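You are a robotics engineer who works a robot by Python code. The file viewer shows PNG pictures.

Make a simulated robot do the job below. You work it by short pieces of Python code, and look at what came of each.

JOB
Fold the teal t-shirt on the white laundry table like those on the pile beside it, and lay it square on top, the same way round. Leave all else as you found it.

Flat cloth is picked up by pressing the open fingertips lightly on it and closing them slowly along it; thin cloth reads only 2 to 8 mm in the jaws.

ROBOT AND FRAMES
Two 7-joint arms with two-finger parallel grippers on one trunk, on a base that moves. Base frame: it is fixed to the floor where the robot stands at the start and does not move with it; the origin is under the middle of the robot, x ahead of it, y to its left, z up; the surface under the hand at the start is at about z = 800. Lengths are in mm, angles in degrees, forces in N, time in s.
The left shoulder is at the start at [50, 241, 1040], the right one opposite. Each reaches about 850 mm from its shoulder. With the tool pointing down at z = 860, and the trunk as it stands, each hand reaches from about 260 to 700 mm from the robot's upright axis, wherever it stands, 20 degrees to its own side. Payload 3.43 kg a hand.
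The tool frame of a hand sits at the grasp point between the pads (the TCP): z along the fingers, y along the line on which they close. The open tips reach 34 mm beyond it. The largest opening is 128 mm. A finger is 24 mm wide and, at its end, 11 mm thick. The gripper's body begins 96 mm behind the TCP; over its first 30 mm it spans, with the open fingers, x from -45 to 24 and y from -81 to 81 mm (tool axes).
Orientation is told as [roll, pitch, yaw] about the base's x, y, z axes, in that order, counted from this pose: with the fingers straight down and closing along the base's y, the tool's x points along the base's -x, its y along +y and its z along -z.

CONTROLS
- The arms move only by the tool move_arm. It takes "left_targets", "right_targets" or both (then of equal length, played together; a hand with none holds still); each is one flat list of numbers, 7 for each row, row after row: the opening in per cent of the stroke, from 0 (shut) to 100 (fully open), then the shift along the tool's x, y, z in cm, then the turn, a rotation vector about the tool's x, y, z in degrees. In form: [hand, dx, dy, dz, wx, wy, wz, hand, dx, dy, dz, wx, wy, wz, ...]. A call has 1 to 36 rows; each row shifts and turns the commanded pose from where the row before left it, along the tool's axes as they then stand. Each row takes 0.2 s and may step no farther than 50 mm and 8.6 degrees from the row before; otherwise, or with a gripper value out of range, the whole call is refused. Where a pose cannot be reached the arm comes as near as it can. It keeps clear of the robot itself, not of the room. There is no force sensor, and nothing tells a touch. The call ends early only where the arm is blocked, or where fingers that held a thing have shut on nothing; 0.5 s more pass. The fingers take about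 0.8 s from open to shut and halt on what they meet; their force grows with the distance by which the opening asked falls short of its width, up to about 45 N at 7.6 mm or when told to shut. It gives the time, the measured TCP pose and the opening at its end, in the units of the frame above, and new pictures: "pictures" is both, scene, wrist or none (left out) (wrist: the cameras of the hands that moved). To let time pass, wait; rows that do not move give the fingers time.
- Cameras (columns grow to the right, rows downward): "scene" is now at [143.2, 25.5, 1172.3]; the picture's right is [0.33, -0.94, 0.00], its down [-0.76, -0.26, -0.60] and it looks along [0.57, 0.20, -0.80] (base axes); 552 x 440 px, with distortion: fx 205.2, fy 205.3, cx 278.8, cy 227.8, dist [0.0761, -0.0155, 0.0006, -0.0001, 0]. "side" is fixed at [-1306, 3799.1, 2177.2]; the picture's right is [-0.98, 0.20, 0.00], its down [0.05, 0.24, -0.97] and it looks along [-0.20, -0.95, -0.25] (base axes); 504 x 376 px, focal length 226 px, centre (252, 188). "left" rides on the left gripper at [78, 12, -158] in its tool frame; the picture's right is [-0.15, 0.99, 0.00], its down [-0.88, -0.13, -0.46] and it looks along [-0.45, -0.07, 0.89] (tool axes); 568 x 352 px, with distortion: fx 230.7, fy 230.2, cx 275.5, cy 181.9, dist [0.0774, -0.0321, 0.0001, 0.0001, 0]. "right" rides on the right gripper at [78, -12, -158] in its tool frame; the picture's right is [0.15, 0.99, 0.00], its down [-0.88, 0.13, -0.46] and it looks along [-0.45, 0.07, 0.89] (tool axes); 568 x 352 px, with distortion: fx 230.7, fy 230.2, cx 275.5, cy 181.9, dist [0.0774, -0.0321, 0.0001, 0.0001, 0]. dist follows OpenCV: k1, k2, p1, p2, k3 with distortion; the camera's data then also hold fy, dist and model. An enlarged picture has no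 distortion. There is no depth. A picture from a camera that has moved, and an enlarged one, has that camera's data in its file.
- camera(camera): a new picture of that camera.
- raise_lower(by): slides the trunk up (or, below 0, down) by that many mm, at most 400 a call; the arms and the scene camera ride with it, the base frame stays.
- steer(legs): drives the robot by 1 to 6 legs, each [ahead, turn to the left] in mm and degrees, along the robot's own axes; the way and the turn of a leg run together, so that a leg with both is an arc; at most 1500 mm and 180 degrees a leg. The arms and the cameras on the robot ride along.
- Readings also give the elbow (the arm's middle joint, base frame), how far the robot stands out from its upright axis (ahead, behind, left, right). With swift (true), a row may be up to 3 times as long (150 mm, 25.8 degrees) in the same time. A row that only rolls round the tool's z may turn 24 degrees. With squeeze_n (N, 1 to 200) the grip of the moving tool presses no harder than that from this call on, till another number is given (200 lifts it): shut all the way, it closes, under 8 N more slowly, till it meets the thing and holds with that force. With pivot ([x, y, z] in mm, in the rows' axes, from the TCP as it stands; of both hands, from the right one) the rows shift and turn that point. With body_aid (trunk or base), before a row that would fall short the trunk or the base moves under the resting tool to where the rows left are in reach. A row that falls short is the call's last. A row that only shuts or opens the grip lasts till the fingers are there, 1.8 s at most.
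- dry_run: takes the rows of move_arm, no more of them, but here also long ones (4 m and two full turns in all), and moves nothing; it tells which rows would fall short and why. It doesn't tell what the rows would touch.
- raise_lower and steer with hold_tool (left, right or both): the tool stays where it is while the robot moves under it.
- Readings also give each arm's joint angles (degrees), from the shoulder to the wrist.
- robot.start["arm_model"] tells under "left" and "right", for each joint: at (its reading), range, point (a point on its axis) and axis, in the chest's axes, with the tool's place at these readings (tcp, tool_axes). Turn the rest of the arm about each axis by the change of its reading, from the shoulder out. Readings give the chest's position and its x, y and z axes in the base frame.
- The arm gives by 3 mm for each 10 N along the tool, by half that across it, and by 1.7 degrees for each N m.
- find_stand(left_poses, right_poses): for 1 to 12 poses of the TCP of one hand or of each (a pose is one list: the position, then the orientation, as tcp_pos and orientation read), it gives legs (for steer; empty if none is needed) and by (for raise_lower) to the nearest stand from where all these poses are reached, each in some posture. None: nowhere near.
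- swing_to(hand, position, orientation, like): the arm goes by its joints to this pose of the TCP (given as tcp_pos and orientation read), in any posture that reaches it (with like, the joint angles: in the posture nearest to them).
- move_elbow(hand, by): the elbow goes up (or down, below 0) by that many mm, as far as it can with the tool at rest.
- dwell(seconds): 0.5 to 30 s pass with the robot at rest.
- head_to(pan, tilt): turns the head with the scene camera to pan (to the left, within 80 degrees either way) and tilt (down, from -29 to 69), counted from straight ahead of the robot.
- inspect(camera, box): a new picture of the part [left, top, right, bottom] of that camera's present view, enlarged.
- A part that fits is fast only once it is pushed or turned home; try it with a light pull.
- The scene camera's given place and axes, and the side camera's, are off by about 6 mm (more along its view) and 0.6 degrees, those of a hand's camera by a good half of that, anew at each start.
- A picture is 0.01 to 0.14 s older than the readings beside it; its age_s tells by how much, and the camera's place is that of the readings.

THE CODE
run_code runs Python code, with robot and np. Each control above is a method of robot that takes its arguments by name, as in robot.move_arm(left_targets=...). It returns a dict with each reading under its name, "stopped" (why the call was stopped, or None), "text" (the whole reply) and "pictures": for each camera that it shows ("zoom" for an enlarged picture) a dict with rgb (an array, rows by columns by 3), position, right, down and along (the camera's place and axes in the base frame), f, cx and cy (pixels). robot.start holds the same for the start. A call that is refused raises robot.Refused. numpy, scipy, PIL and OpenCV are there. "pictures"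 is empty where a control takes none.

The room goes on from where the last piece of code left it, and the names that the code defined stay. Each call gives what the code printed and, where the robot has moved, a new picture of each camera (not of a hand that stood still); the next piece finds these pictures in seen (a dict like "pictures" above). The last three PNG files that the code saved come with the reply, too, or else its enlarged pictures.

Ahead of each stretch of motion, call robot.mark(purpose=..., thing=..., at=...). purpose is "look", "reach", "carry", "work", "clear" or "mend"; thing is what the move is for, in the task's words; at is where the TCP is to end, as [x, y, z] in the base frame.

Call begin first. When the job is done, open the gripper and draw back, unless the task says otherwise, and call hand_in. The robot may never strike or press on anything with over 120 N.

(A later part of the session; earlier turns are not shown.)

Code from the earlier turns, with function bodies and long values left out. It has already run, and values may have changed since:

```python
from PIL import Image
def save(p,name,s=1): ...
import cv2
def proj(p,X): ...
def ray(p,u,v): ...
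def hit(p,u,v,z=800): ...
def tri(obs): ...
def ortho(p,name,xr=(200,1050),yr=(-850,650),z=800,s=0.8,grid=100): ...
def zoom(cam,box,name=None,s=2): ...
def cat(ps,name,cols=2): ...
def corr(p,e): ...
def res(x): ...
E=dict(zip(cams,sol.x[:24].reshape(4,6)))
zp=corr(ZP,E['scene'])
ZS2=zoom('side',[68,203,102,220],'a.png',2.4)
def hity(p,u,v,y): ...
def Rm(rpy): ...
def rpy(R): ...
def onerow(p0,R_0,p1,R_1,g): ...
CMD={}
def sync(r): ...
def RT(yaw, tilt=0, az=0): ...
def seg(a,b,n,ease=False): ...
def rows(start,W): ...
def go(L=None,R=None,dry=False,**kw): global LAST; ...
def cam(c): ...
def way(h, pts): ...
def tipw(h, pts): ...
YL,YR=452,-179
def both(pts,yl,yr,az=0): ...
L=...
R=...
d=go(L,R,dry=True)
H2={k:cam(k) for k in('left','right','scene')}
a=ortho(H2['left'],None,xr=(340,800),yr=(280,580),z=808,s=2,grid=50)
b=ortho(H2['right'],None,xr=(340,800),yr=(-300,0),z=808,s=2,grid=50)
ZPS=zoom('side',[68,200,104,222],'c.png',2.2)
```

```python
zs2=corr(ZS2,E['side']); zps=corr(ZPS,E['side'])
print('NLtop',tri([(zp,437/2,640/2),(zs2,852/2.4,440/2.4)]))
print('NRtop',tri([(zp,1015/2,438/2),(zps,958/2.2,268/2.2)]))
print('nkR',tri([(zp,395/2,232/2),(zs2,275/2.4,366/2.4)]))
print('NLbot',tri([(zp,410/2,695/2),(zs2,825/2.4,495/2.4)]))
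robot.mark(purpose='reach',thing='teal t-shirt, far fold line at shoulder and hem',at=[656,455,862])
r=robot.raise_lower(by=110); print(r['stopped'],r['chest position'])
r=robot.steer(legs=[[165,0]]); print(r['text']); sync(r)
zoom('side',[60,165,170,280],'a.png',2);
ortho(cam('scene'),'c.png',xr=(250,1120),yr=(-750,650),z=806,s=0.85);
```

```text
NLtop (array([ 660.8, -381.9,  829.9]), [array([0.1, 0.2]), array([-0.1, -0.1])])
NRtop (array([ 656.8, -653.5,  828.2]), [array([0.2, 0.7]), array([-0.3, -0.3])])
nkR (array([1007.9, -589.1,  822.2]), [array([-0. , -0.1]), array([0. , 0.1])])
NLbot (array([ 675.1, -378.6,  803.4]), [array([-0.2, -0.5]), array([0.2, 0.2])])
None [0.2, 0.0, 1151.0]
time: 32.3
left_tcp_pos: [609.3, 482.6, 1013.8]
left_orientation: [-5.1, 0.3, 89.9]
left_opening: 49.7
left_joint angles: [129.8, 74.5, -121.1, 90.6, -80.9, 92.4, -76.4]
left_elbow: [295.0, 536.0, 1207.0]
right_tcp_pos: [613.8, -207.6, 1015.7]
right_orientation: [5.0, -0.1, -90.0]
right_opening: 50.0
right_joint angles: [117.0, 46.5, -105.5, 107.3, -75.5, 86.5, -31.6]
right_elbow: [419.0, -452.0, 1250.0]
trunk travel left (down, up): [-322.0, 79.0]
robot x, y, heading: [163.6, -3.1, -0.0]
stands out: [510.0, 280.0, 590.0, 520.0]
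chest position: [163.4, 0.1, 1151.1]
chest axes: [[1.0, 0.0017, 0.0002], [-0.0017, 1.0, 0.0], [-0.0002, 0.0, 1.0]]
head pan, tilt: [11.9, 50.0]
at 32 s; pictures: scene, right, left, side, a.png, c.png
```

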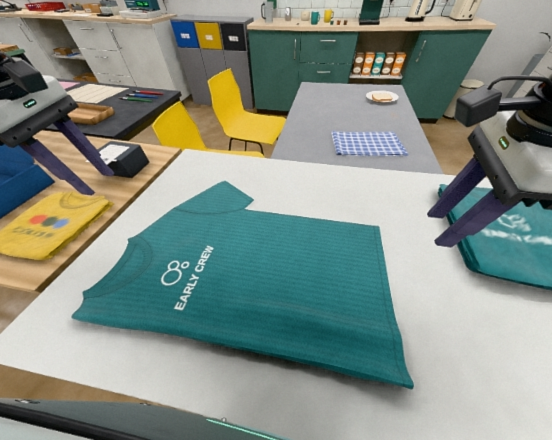

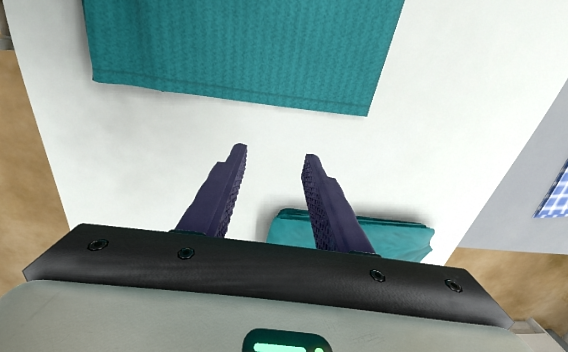

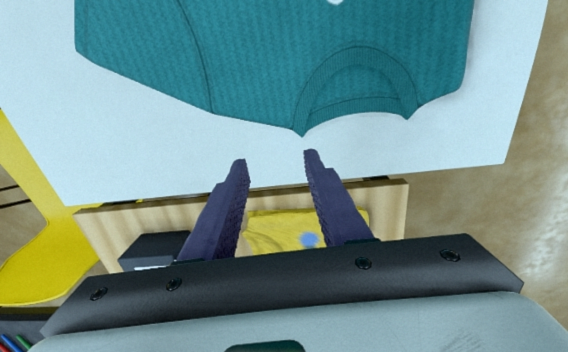

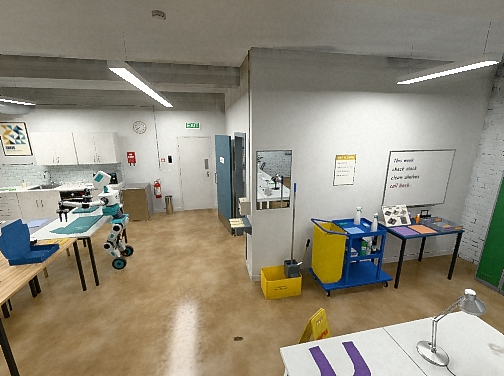

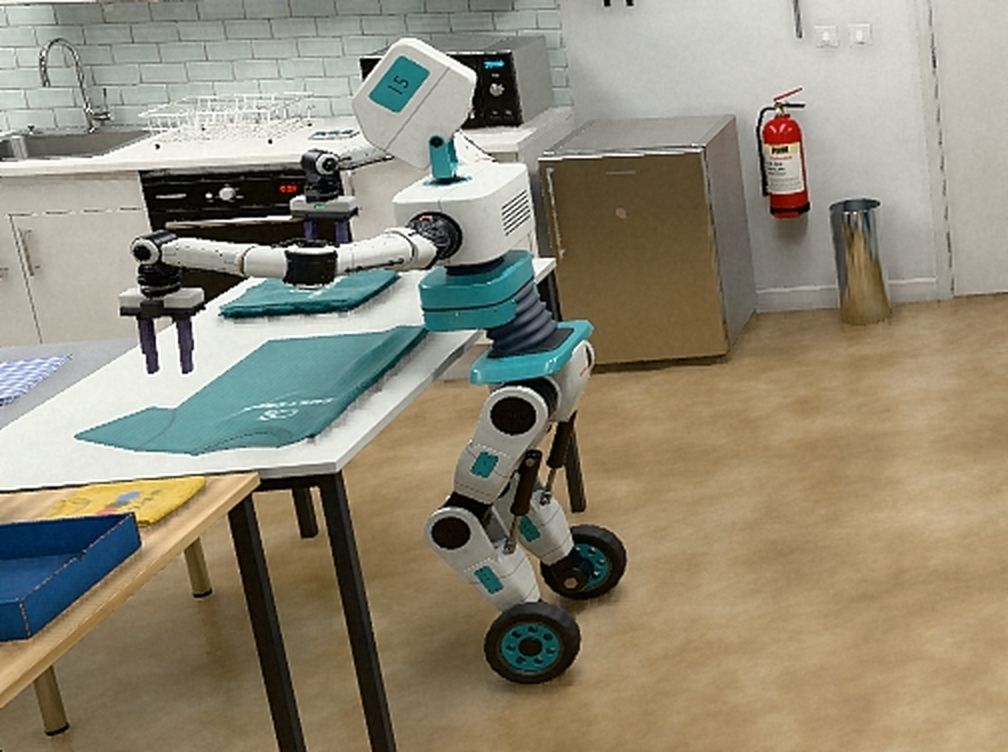

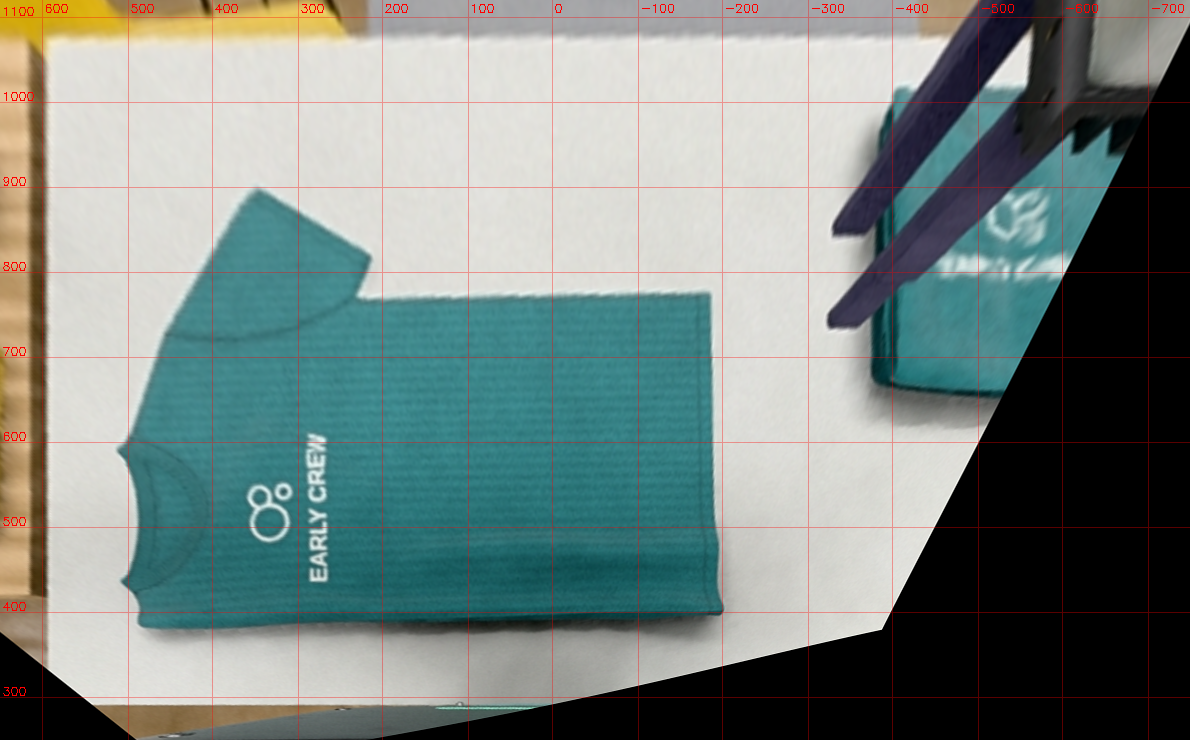

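```python
H3={k:cam(k) for k in('left','right','scene')}
ZR3=zoom('right',[255,185,450,280],'a.png',2)
import time
def sim(X,idx,path,Lb=22,mut=0.6,muc=0.6,th=3.5,dt=4e-4,snap=0.2,ds=8.):
    # X (N,2); path: list of (t,x,z) for particle idx; None entry = released
    X=X.copy();V=np.zeros_like(X);g=9810.;B=g*Lb**3;EA=g*8000;N=len(X)
    T=[p[0] for p in path if p[1] is not None];px=[p[1] for p in path if p[1] is not None];pz=[p[2] for p in path if p[1] is not None]
    out=[];n=int(path[-1][0]/dt);kc=6e5
    I,J=np.meshgrid(np.arange(N),np.arange(N-1),indexing='ij');far=(np.abs(I-J-0.5)>2)
    for s in range(n+1):
        t=s*dt
        e=X[1:]-X[:-1];l=np.hypot(e[:,0],e[:,1]);u=e/l[:,None]
        F=np.zeros_like(X);f=(EA*(l/ds-1))[:,None]*u
        ang=np.arctan2(u[:-1,0]*u[1:,1]-u[:-1,1]*u[1:,0],(u[:-1]*u[1:]).sum(1));M=B*ang/ds
        q=np.zeros(N-1);q[:-1]+=M;q[1:]-=M
        f-=(q/l)[:,None]*np.stack([-u[:,1],u[:,0]],1)
        F[:-1]+=f;F[1:]-=f
        A=F/ds;A[:,1]-=g
        if s%25==0:
            mid=(X[1:]+X[:-1])/2;d=np.hypot(X[:,None,0]-mid[None,:,0],X[:,None,1]-mid[None,:,1]);ii,jj=np.nonzero((d<11)&far)
        V+=A*dt
        if len(ii):
            w=((X[ii]-X[jj])*e[jj]).sum(1)/l[jj]**2;ok=(w>=-0.05)&(w<=1.05);w=np.clip(w,0,1)
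            r=X[ii]-X[jj]-w[:,None]*e[jj];d=np.hypot(r[:,0],r[:,1])+1e-9;m=ok&(d<th)
            if m.any():
                a,b,w,nn=ii[m],jj[m],w[m,None],r[m]/d[m,None];vr=V[a]-(1-w)*V[b]-w*V[b+1]
                vn=(vr*nn).sum(1);jn=np.maximum(kc*(th-d[m])*dt-0.1*vn,0);vt=vr-vn[:,None]*nn;sp=np.hypot(vt[:,0],vt[:,1])+1e-9
                Jm=jn[:,None]*nn-vt*(np.minimum(muc*jn,0.35*sp)/sp)[:,None]
                np.add.at(V,a,Jm);np.add.at(V,b,-(1-w)*Jm);np.add.at(V,b+1,-w*Jm)
        V*=1-4*dt;V[1:-1]+=0.01*(V[2:]+V[:-2]-2*V[1:-1])
        jn=np.maximum((th/2-X[:,1])/dt-V[:,1],0);V[:,1]+=jn;V[:,0]-=np.sign(V[:,0])*np.minimum(np.abs(V[:,0]),mut*jn)
        if t<=T[-1]: V[idx]=(np.array([np.interp(t+dt,T,px),np.interp(t+dt,T,pz)])-X[idx])/dt
        X+=V*dt
        if s%int(snap/dt)==0: out.append(X.copy())
    return X,out
def draw(outs,name,x0=250,x1=950,h=280,s=0.85):
    ims=[]
    for out in outs:
        im=np.full((int(h*s)+10,int((x1-x0)*s),3),255,np.uint8)
        for x in range(300,x1,100): cv2.line(im,(int((x-x0)*s),0),(int((x-x0)*s),im.shape[0]),(225,225,225),1)
        for k,X in enumerate(out):
            c=(0,0,0) if k==len(out)-1 else (int(255*k/len(out)),150,255-int(255*k/len(out)))
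            cv2.polylines(im,[np.stack([(X[:,0]-x0)*s*8,(h-X[:,1])*s*8],1).astype(np.int32)],False,c,1,cv2.LINE_AA,3)
        ims.append(im)
    cat(ims,name)
t0=time.time();res1={}
p1=[(0,543,2),(.3,545,25),(.6,546,38),(1.2,582,130),(1.9,647,233),(2.3,665,262),(2.6,665,262),(2.9,640,241),(3.2,595,217),(3.9,520,125),(4.3,470,97),(4.6,440,75),(5.0,408,45),(5.3,390,32),(6.0,None,None)]
outs=[]
for Lb in (16,26):
    X=np.stack([431+8.*np.arange(63),np.full(63,1.75)],1)
    Xf,o=sim(X,14,p1,Lb=Lb,snap=0.5);outs.append(o);res1[Lb]=Xf;print(Lb,Xf[0],Xf[:,0].min(),Xf[:,1].max(),Xf[-1],time.time()-t0)
draw(outs+[[o[5]] for o in outs]+[[o[-1]] for o in outs],'b.png')
```

```text
16 [482.8   1.8] 385.02545841346137 16.03303386163951 [773.4   1.8] 0.9775996208190918
26 [477.6   1.8] 385.1819227520644 24.823128529937346 [772.5   1.8] 1.8375866413116455
at 32 s; pictures: a.png, b.png
```

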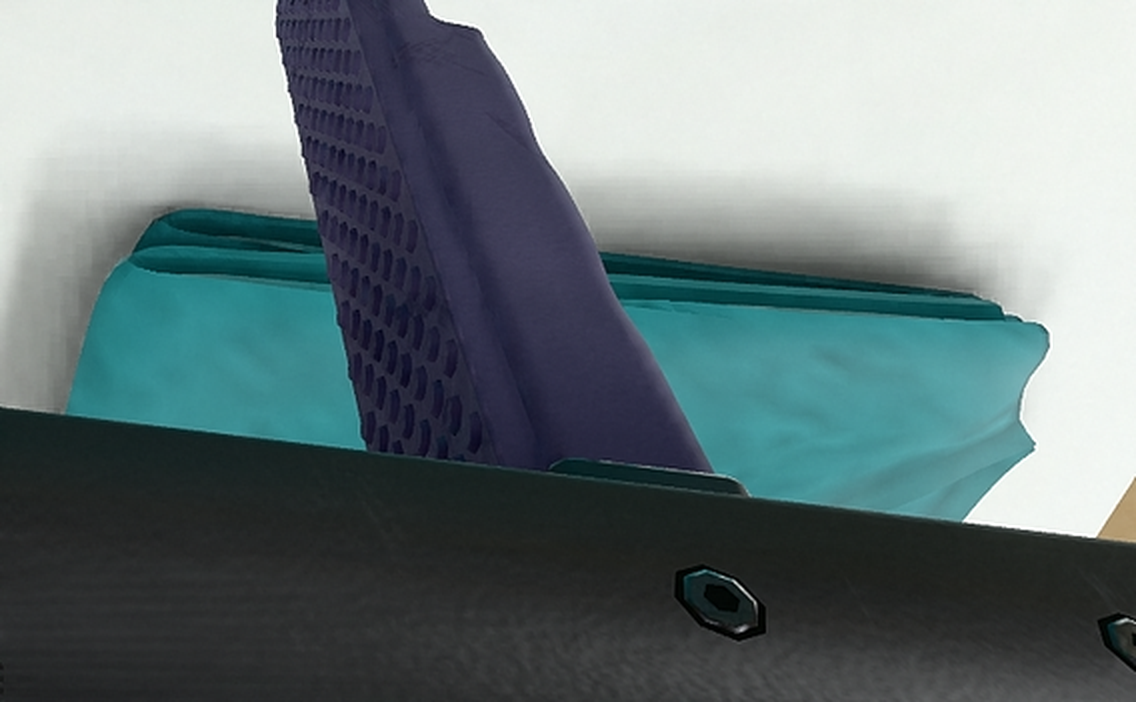

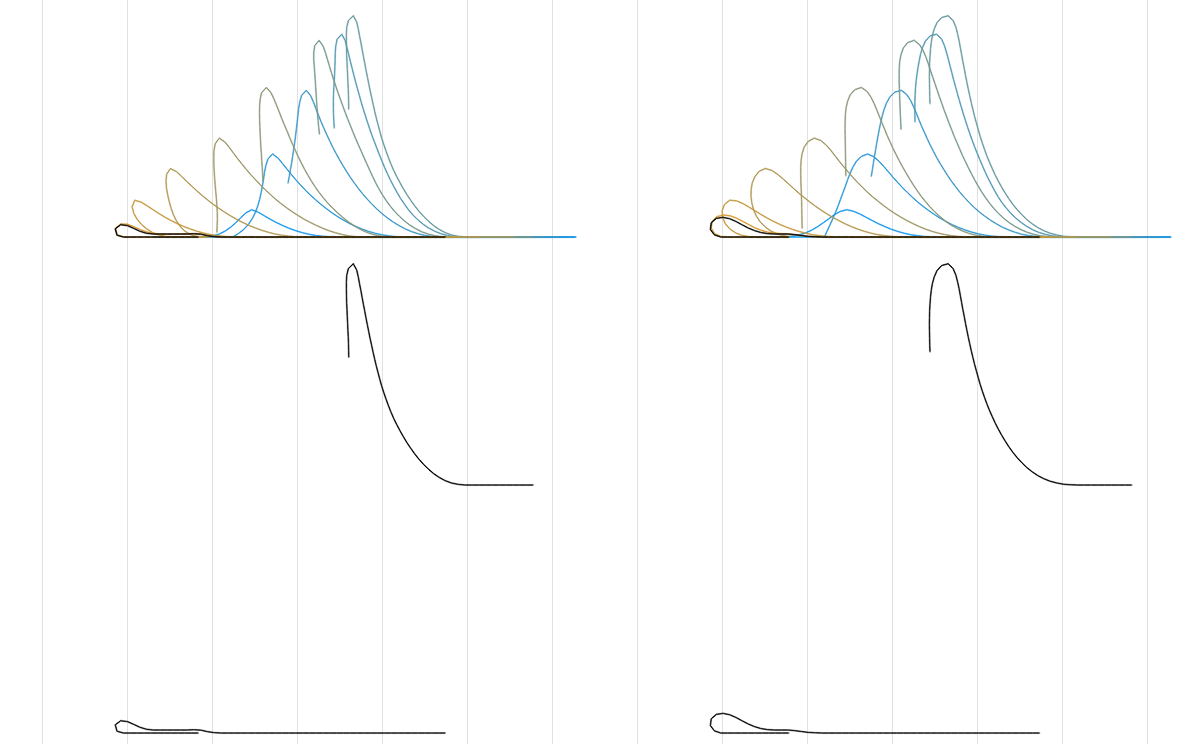

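```python
def mk(pts,v=130):
    t=0;out=[(0,*pts[0])]
    for a,b in zip(pts[:-1],pts[1:]):
        t+=max(np.hypot(b[0]-a[0],b[1]-a[1])/v,0.3);out.append((t,*b))
    out.append((t+0.7,None,None));return out
def ext(X,k):
    X=X.copy();u=(X[0]-X[1])/8;v=(X[-1]-X[-2])/8
    return np.vstack([X[0]+8*u*np.arange(k,0,-1)[:,None],X,X[-1]+8*v*np.arange(1,k+1)[:,None]])
upp=[(669,2),(660,35),(590,120),(500,200),(425,250),(410,258)]
paths={'nom':upp+[(410,258),(440,238),(560,125),(620,72),(662,30),(668,24)],
'low':upp+[(410,258),(440,236),(520,120),(560,92),(630,58),(662,30),(668,24)],
'lower':upp+[(410,258),(435,232),(490,120),(525,88),(620,58),(662,30),(668,24)]}
base,_=sim(np.stack([431+8.*np.arange(63),np.full(63,3.)],1),14,p1,Lb=20,th=6)
outs=[]
for n,pts in paths.items():
    for k in (0,16):
        X=ext(base,k) if k else base
        Xf,o=sim(X,49+k,mk([(X[49+k,0],3)]+pts[1:]),Lb=20,th=6,snap=0.5)
        outs.append(o[5:]);print(n,k,'A edge',Xf[0],'near',round(Xf[:,0].min()),'far',round(Xf[:,0].max()),'C edge',Xf[-1],'h',round(Xf[:,1].max()))
draw(outs,'b.png')
```

```text
nom 0 A edge [480.   3.] near 385 far 677 C edge [592.4   3. ] h 22
nom 16 A edge [483.9   3. ] near 388 far 670 C edge [449.7   9. ] h 40
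low 0 A edge [480.   3.] near 386 far 671 C edge [580.   3.] h 22
low 16 A edge [483.9   3. ] near 389 far 669 C edge [447.6   9. ] h 42
lower 0 A edge [480.   3.] near 386 far 671 C edge [580.   3.] h 22
lower 16 A edge [483.9   3. ] near 388 far 670 C edge [448.8   9. ] h 41
at 32 s; pictures: b.png
```

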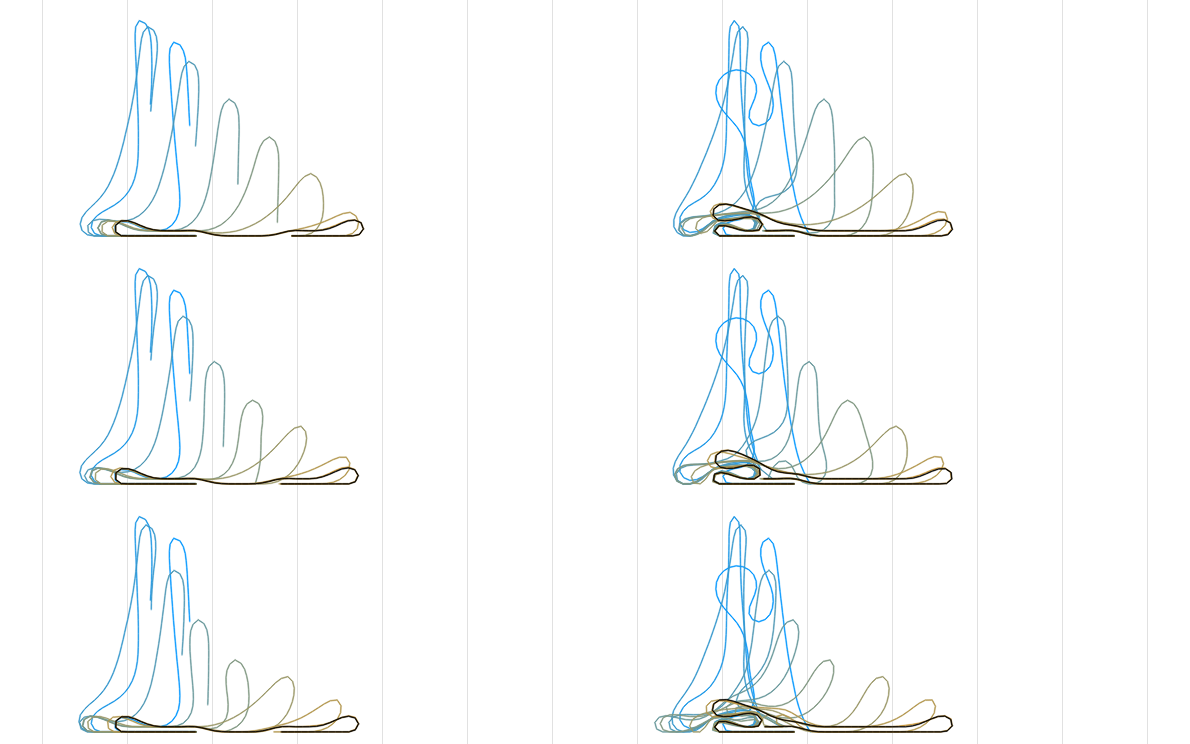

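```python
baseS,_=sim(np.stack([303+8.*np.arange(95),np.full(95,3.)],1),30,p1,Lb=20,th=6)
print(baseS[0],baseS[-1],baseS[:,0].min())
outs=[]
for n in ('low',):
  pts=paths[n]
  for mut,muc in ((0.6,0.6),(0.35,0.8),(0.8,0.35)):
    for k,X in ((0,base),(16,baseS)):
        Xf,o=sim(X,49+k,mk([(X[49+k,0],3)]+pts[1:]),Lb=20,th=6,snap=0.5,mut=mut,muc=muc)
        outs.append(o);print(n,mut,muc,k,'A edge',Xf[0],'near',round(Xf[:,0].min()),'far',round(Xf[:,0].max()),'C edge',Xf[-1],'h',round(Xf[:,1].max()))
draw(outs,'b.png')
```

```text
[621.3   3. ] [903.3   3. ] 392.4568355745923
low 0.6 0.6 0 A edge [480.   3.] near 386 far 671 C edge [580.   3.] h 22
low 0.6 0.6 16 A edge [621.2   3. ] near 391 far 665 C edge [441.6   9. ] h 22
low 0.35 0.8 0 A edge [480.3   3. ] near 385 far 675 C edge [588.9   3. ] h 21
low 0.35 0.8 16 A edge [635.7   3. ] near 399 far 667 C edge [440.4   9. ] h 22
low 0.8 0.35 0 A edge [480.   3.] near 386 far 668 C edge [574.2   3. ] h 21
low 0.8 0.35 16 A edge [621.3   3. ] near 392 far 668 C edge [445.   9.] h 22
at 32 s; pictures: b.png
```

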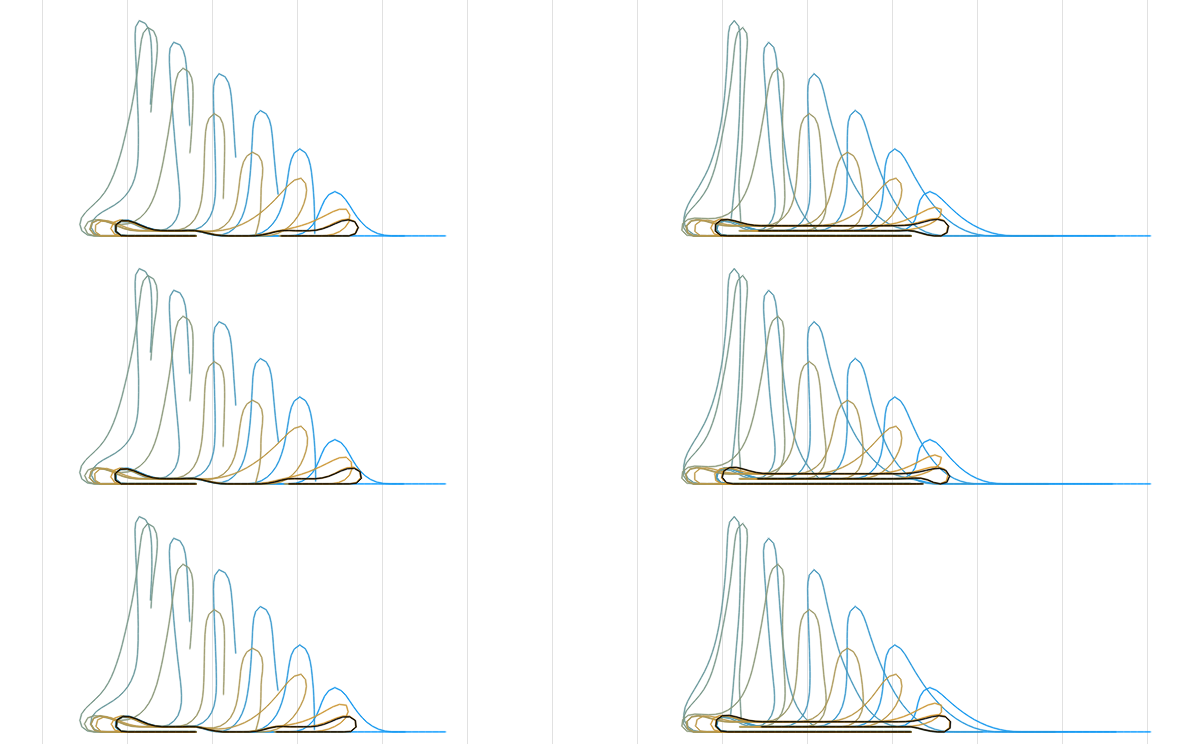

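```python
for h,pts in (('left',dict(nkF=(303,137),nkN=(407,120),shF=(211,112),fold=(459,88))),('right',dict(hemF=(368,117),fold=(93,81)))):
    for n,(u,v) in pts.items(): print(h,n,hit(H3[h],u,v,815 if n=='fold' else 805))
XL2,XR2,YL2,YR2=657,668,456,-167
def both2(pts,yl=YL2+2,yr=YR2-2):
    return (tipw('left',[([x+XL2-669,yl,z],RT(90,t,180),g,n) for x,z,t,g,n in pts]),tipw('right',[([x+XR2-669,yr,z],RT(-90,t,180),g,n) for x,z,t,g,n in pts]))
up2=[(665,820,0,0,2),(590,905,12,0,4),(497,985,22,0,4),(420,1035,27,0,3),(404,1042,28,0,1)]
dn2=[(432,1020,28,0,2),(512,904,28,0,5),(552,876,28,0,2),(622,842,28,0,3),(655,816,28,0,3)]
L=way('left',[([XL2,YL2,858],RT(90),50,5),([XL2,YL2,842],None,None,1),([XL2,YL2,834],None,None,2)])
R=way('right',[([XR2,YR2,858],RT(-90),50,5),([XR2,YR2,842],None,None,1),([XR2,YR2,834],None,None,2)])
keep={k:list(v) for k,v in CMD.items()}
CMD['left']=L[-1];CMD['right']=R[-1]
a,b=both2([(x,z,t,g,1) for x,z,t,g,n in up2+dn2]);CMD.update(keep)
d=go(L+a,R+b,dry=True)
if 'every row' in d['text']:
    robot.mark(purpose='reach',thing='teal t-shirt, far fold line at shoulder and hem',at=[XL2,YL2,834])
    go(L,R)
```

```text
left nkF [587.3 510.5 805. ]
left nkN [435.5 505.  805. ]
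left shF [726.1 453.3 805. ]
left fold [381.2 469.  815. ]
right hemF [ 779.6 -185.9  805. ]
right fold [ 386.2 -190.1  815. ]
left_targets 18 max step 140.9 12.0
right_targets 18 max step 140.9 12.0
left hand would fall short: row 12, 13, 14 (row 12: joint 3, 6 at its end (1 is at the shoulder); short by 53.0 mm and 2.0 degrees; another posture of the arm reaches the last pose; with body_aid the robot looks for a place from which the rows are in reach)
at 32 s; pictures: scene, side
```

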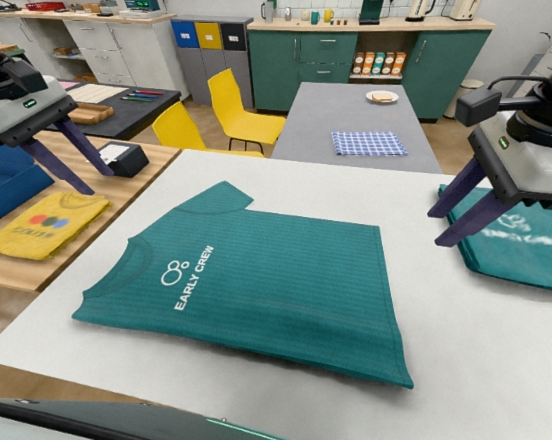

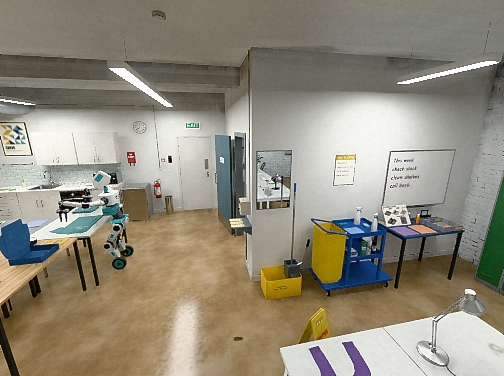

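```python
def both2(pts,yl=YL2+2,yr=YR2-2):
    return (tipw('left',[([x+XL2-669,yl,z],RT(90,tl,180),g,n) for x,z,tl,tr,g,n in pts]),tipw('right',[([x+XR2-669,yr,z],RT(-90,tr,180),g,n) for x,z,tl,tr,g,n in pts]))
for tl,tr in ((15,15),(8,15),(0,20),(0,8)):
    up2=[(665,820,0,0,0,2),(590,905,tl*.4,tr*.4,0,4),(497,985,tl*.8,tr*.8,0,4),(420,1035,tl,tr,0,3),(404,1042,tl,tr,0,1)]
    dn2=[(432,1020,tl+2,tr+2,0,2),(512,904,22,22,0,5),(552,876,25,25,0,2),(622,842,28,28,0,3),(655,816,28,28,0,3)]
    CMD['left']=L[-1];CMD['right']=R[-1]
    a,b=both2(up2+dn2);CMD.update(keep)
    print(tl,tr);d=go(L[-4::3]+a,R[-4::3]+b,dry=True)
```

```text
15 15
left_targets 31 max step 165.1 5.1
right_targets 31 max step 171.6 5.0
left hand would fall short: row 14, 15, 16, 17, 18, 19 (row 14: joint 3, 6 at its end (1 is at the shoulder); short by 30.0 mm and 1.0 degrees; another posture of the arm reaches the last pose; with body_aid the robot looks for a place from which the rows are in reach)
8 15
left_targets 31 max step 165.1 5.1
right_targets 31 max step 171.6 5.0
left hand would fall short: row 13, 14, 15, 16, 17, 18, 19 (row 13: joint 1, 3, 6 at its end (1 is at the shoulder); short by 10.0 mm and 0.0 degrees; another posture of the arm reaches the last pose; with body_aid the robot looks for a place from which the rows are in reach)
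0 20
left_targets 31 max step 165.1 5.1
right_targets 31 max step 171.6 5.0
every row is in reach
0 8
left_targets 31 max step 165.1 5.1
right_targets 31 max step 171.6 5.0
every row is in reach
at 32 s; pictures: scene, side
```

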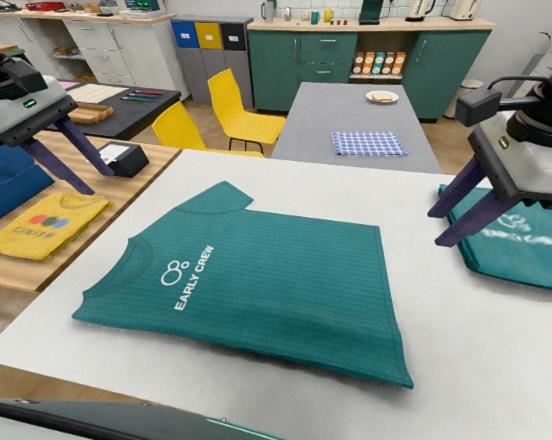

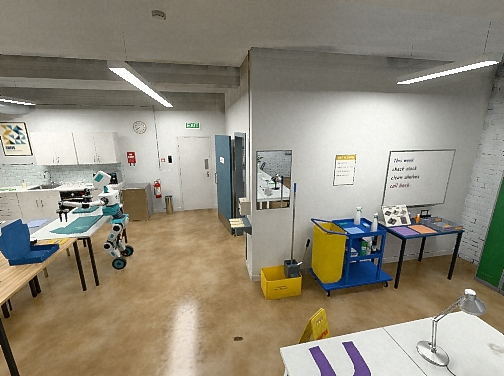

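```python
XL2,XR2=657,671
L=way('left',[([XL2,YL2,858],RT(90),50,5),([XL2,YL2,842],None,None,1),([XL2,YL2,834],None,None,2)])
R=way('right',[([XR2,YR2,858],RT(-90),50,5),([XR2,YR2,842],None,None,1),([XR2,YR2,834],None,None,2)])
robot.mark(purpose='reach',thing='teal t-shirt, far fold line at shoulder and hem',at=[XL2,YL2,834])
go(L,R)
a=ortho(cam('left'),None,xr=(360,820),yr=(280,580),z=805,s=2,grid=50)
b=ortho(cam('right'),None,xr=(360,820),yr=(-300,0),z=805,s=2,grid=50)
Image.fromarray(np.hstack([a,b])).save('b.png')
```

```text
t 34.2 stopped None base [163.9, -3.1, -0.0] chest [163.0, -0.1, 1151.3]
left [657.4, 455.7, 836.2] [0.0, 0.0, 89.9] open 49.7 err [ 0.4 -0.3  2.2] q [102.1, 60.3, -123.6, 77.8, -78.6, 69.0, -76.6]
right [671.5, -167.0, 836.8] [0.1, 0.0, -90.1] open 50.0 err [0.5 0.  2.8] q [95.2, 31.2, -112.2, 87.0, -84.2, 70.8, -35.8]
at 34 s; pictures: scene, right, left, side, b.png
```

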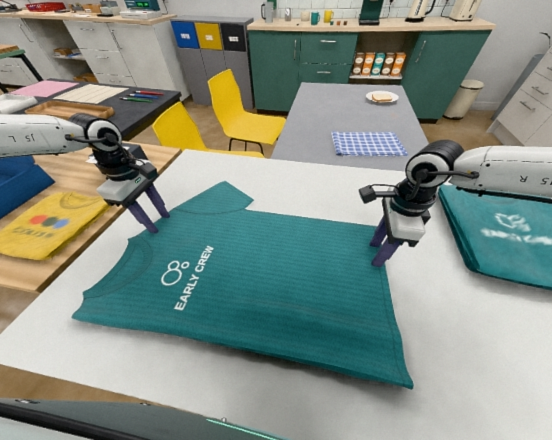

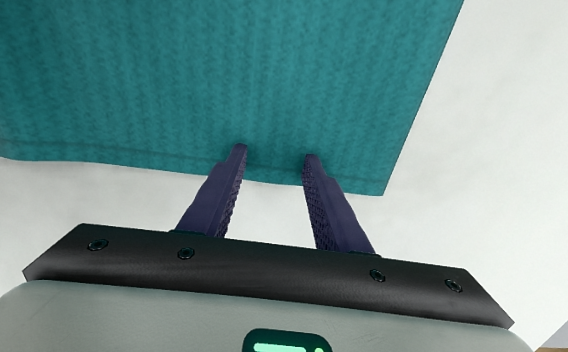

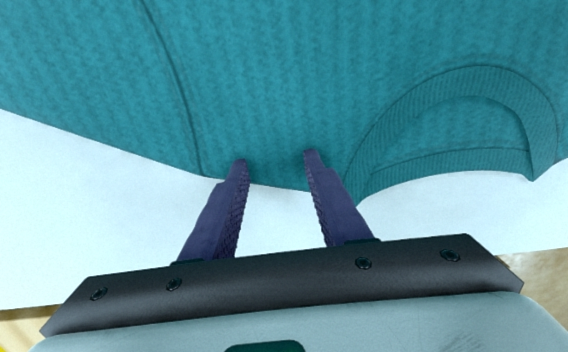

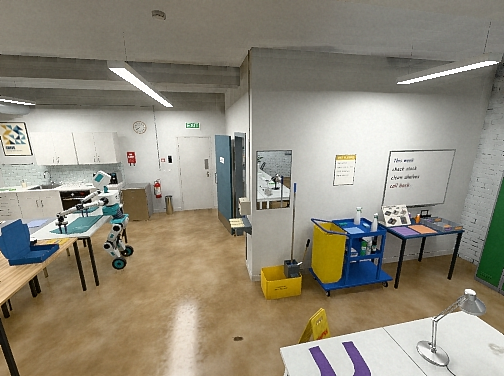

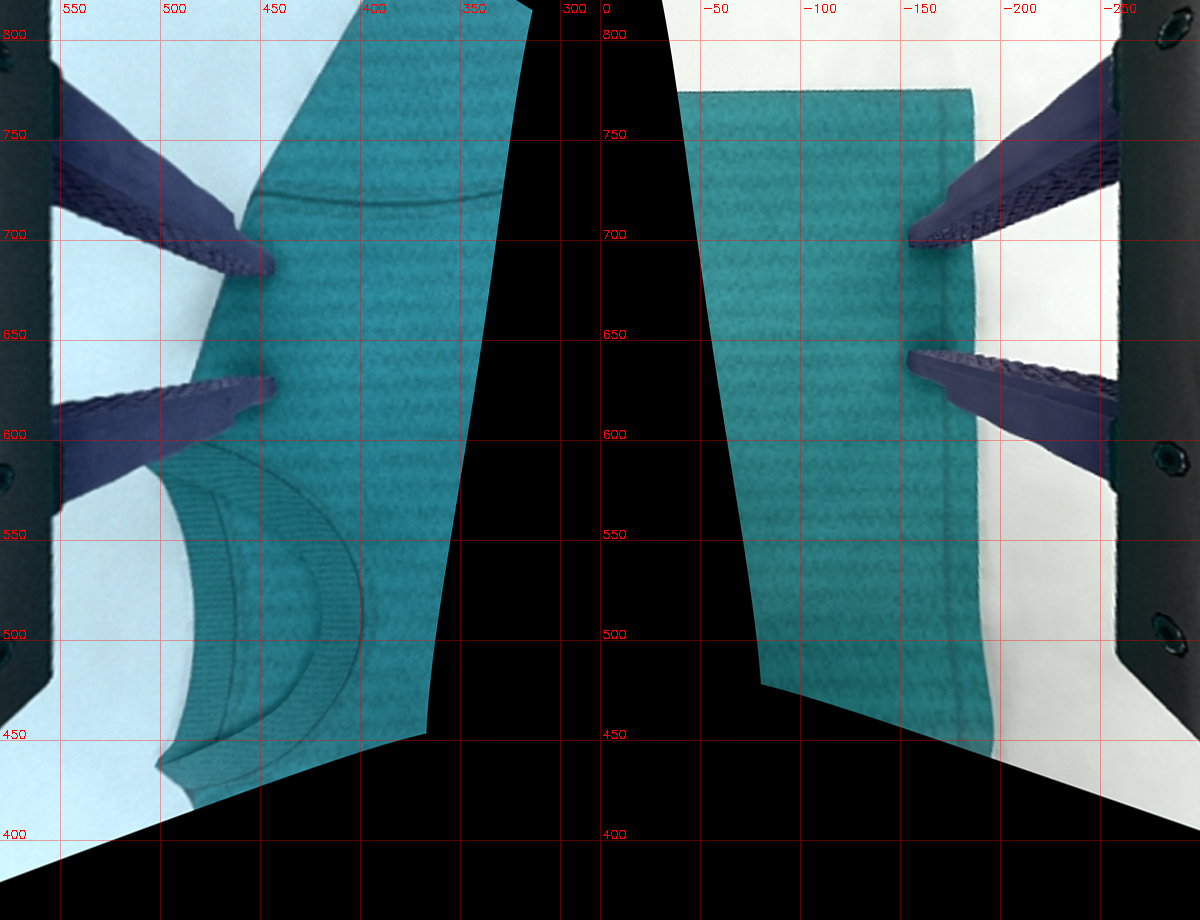

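```python
robot.mark(purpose='work',thing='pinch the teal t-shirt on its far fold line',at=[XL2,YL2,834])
go(way('left',[(None,None,0,7)]),way('right',[(None,None,0,7)]))
cat([zoom('left',[200,100,360,210]),zoom('right',[200,100,360,210])],'a.png')
ortho(cam('scene'),'c.png',xr=(250,1000),yr=(-350,650),z=806,s=1.2,grid=50);
```

```text
t 37.6 stopped None base [163.9, -3.1, -0.0] chest [163.0, -0.0, 1151.1]
left [657.1, 455.7, 836.3] [0.2, 0.3, 89.8] open 3.2 err [ 0.1 -0.3  2.3] q [101.9, 60.2, -123.4, 77.4, -78.2, 69.3, -77.1]
right [671.6, -166.4, 836.8] [-0.1, 0.0, -90.1] open 3.6 err [0.6 0.6 2.8] q [95.1, 31.0, -112.1, 86.6, -84.0, 71.0, -36.1]
at 38 s; pictures: scene, right, left, side, a.png, c.png
```

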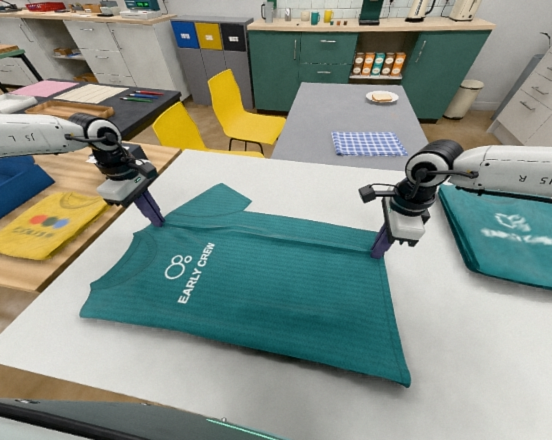

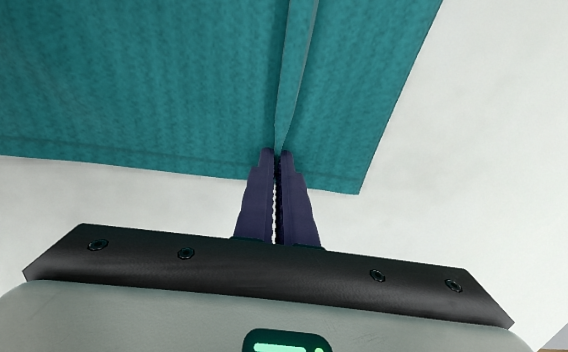

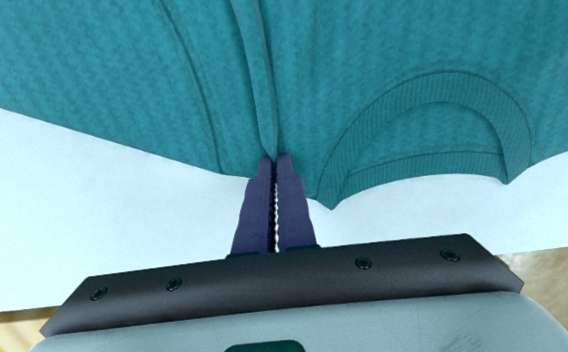

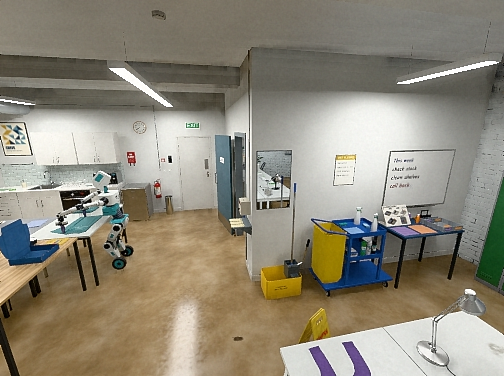

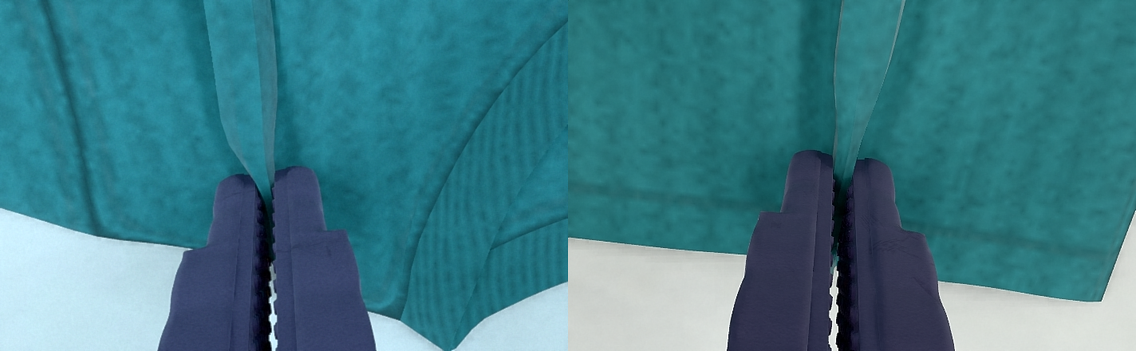

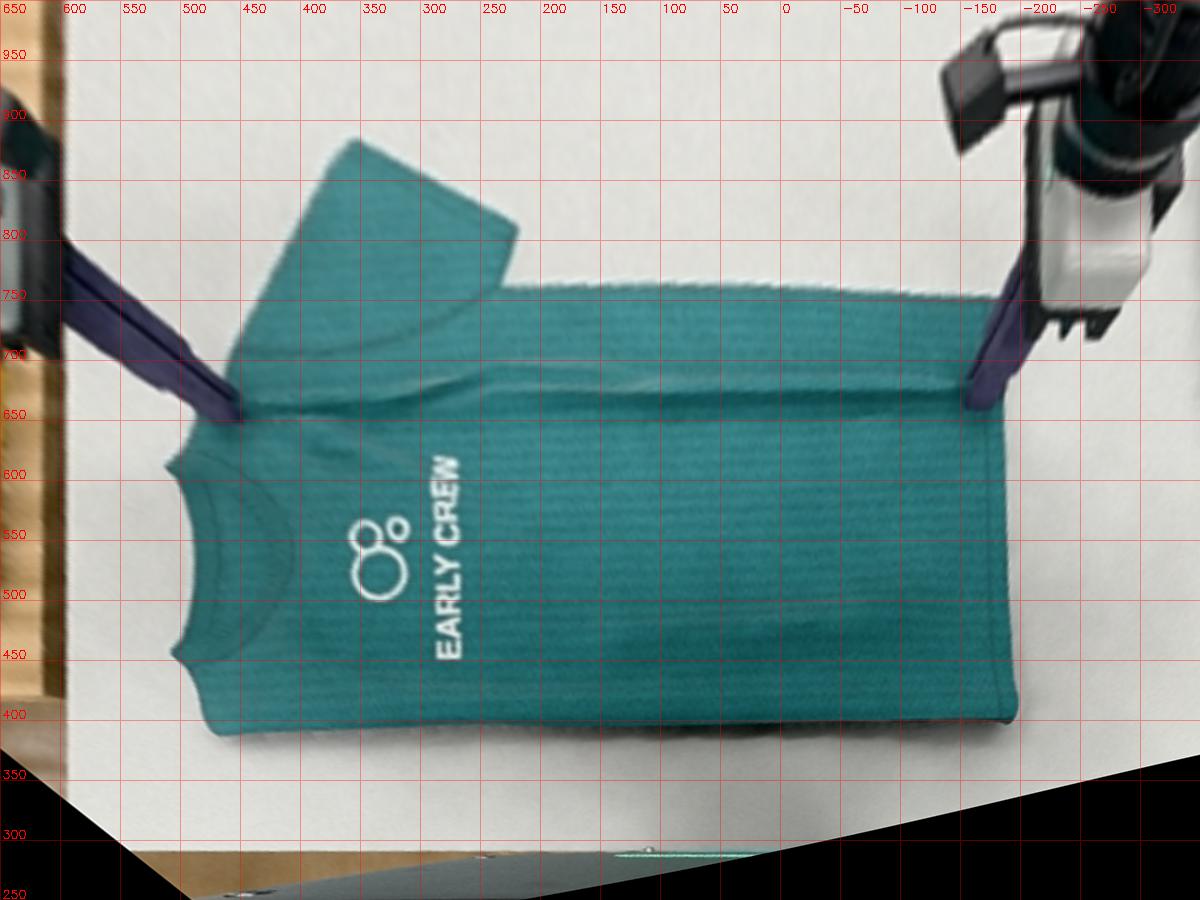

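```python
tl,tr=-3,14
up2=[(663,820,0,0,0,2),(590,905,tl*.4,tr*.4,0,4),(497,985,tl*.8,tr*.8,0,4),(420,1037,tl,tr,0,3),(404,1045,tl,tr,0,1)]
dn2=[(432,1020,tl+2,tr+2,0,2),(512,904,20,22,0,5),(552,876,25,25,0,2),(622,842,28,28,0,3),(655,816,28,28,0,3)]
d=go(*both2(up2+dn2),dry=True)
if 'every row' in d['text']:
    robot.mark(purpose='work',thing='fold the far side of the teal t-shirt under',at=[392,458,1079])
    go(*both2(up2))
    zoom('side',[40,190,105,245],'a.png',2)
```

```text
left_targets 29 max step 31.1 4.2
right_targets 29 max step 30.5 1.5
every row is in reach
t 41.2 stopped None base [164.0, -3.1, -0.0] chest [164.0, 0.1, 1150.3]
left [390.4, 457.8, 1079.5] [-2.6, -0.2, 90.1] open 3.2 err [ 0.2 -0.2  0.5] q [86.4, 108.4, -51.0, 124.8, -68.1, 115.5, -68.0]
right [414.2, -169.2, 1078.2] [-14.1, 0.1, -90.2] open 3.6 err [-0.  -0.2  0.2] q [126.6, 48.3, -95.8, 126.7, -43.8, 95.7, -10.6]
at 42 s; pictures: scene, right, left, side, a.png
```

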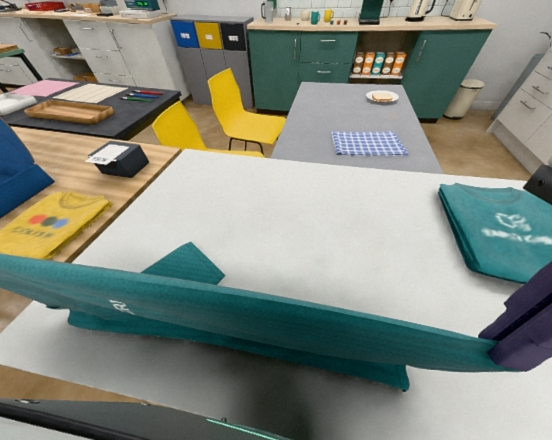

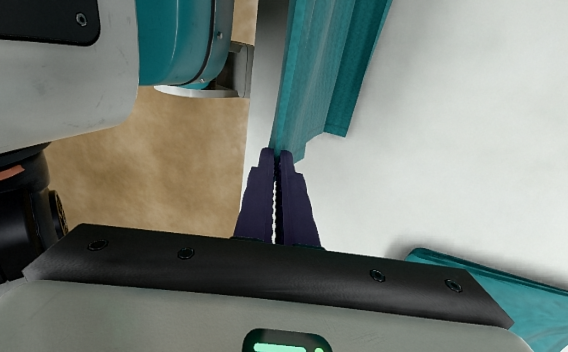

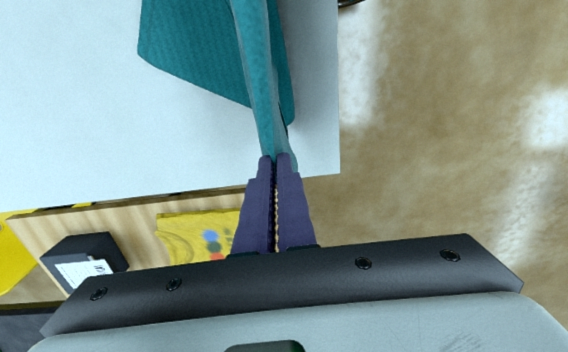

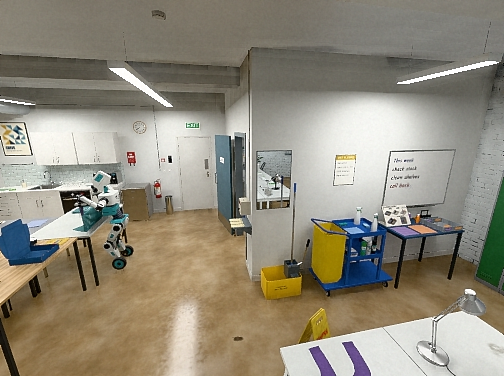

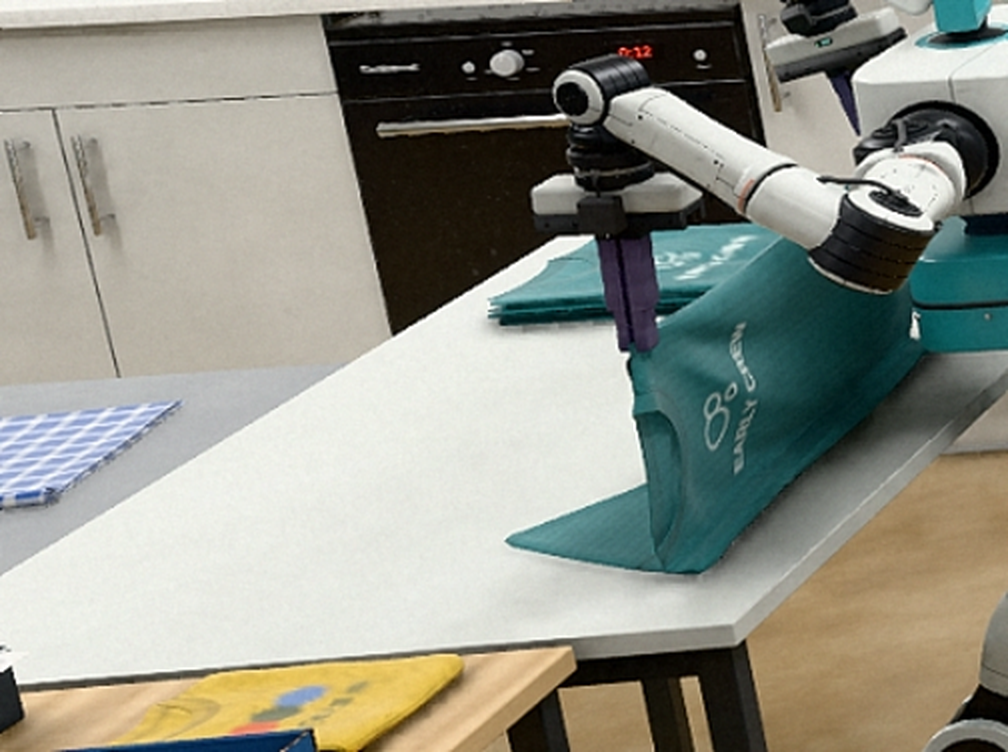

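```python
cat([zoom('left',[180,0,340,130]),zoom('right',[240,40,400,170]),zoom('scene',[110,225,250,330]),zoom('side',[68,215,90,235])],'a.png')
ZP4=corr(zoom('scene',[425,170,552,300],'b.png',2),E['scene'])
ortho(ZP4,'c.png',xr=(600,1080),yr=(-720,-300),z=828,s=2,grid=50);
```

```text
at 43 s; pictures: a.png, b.png, c.png
```

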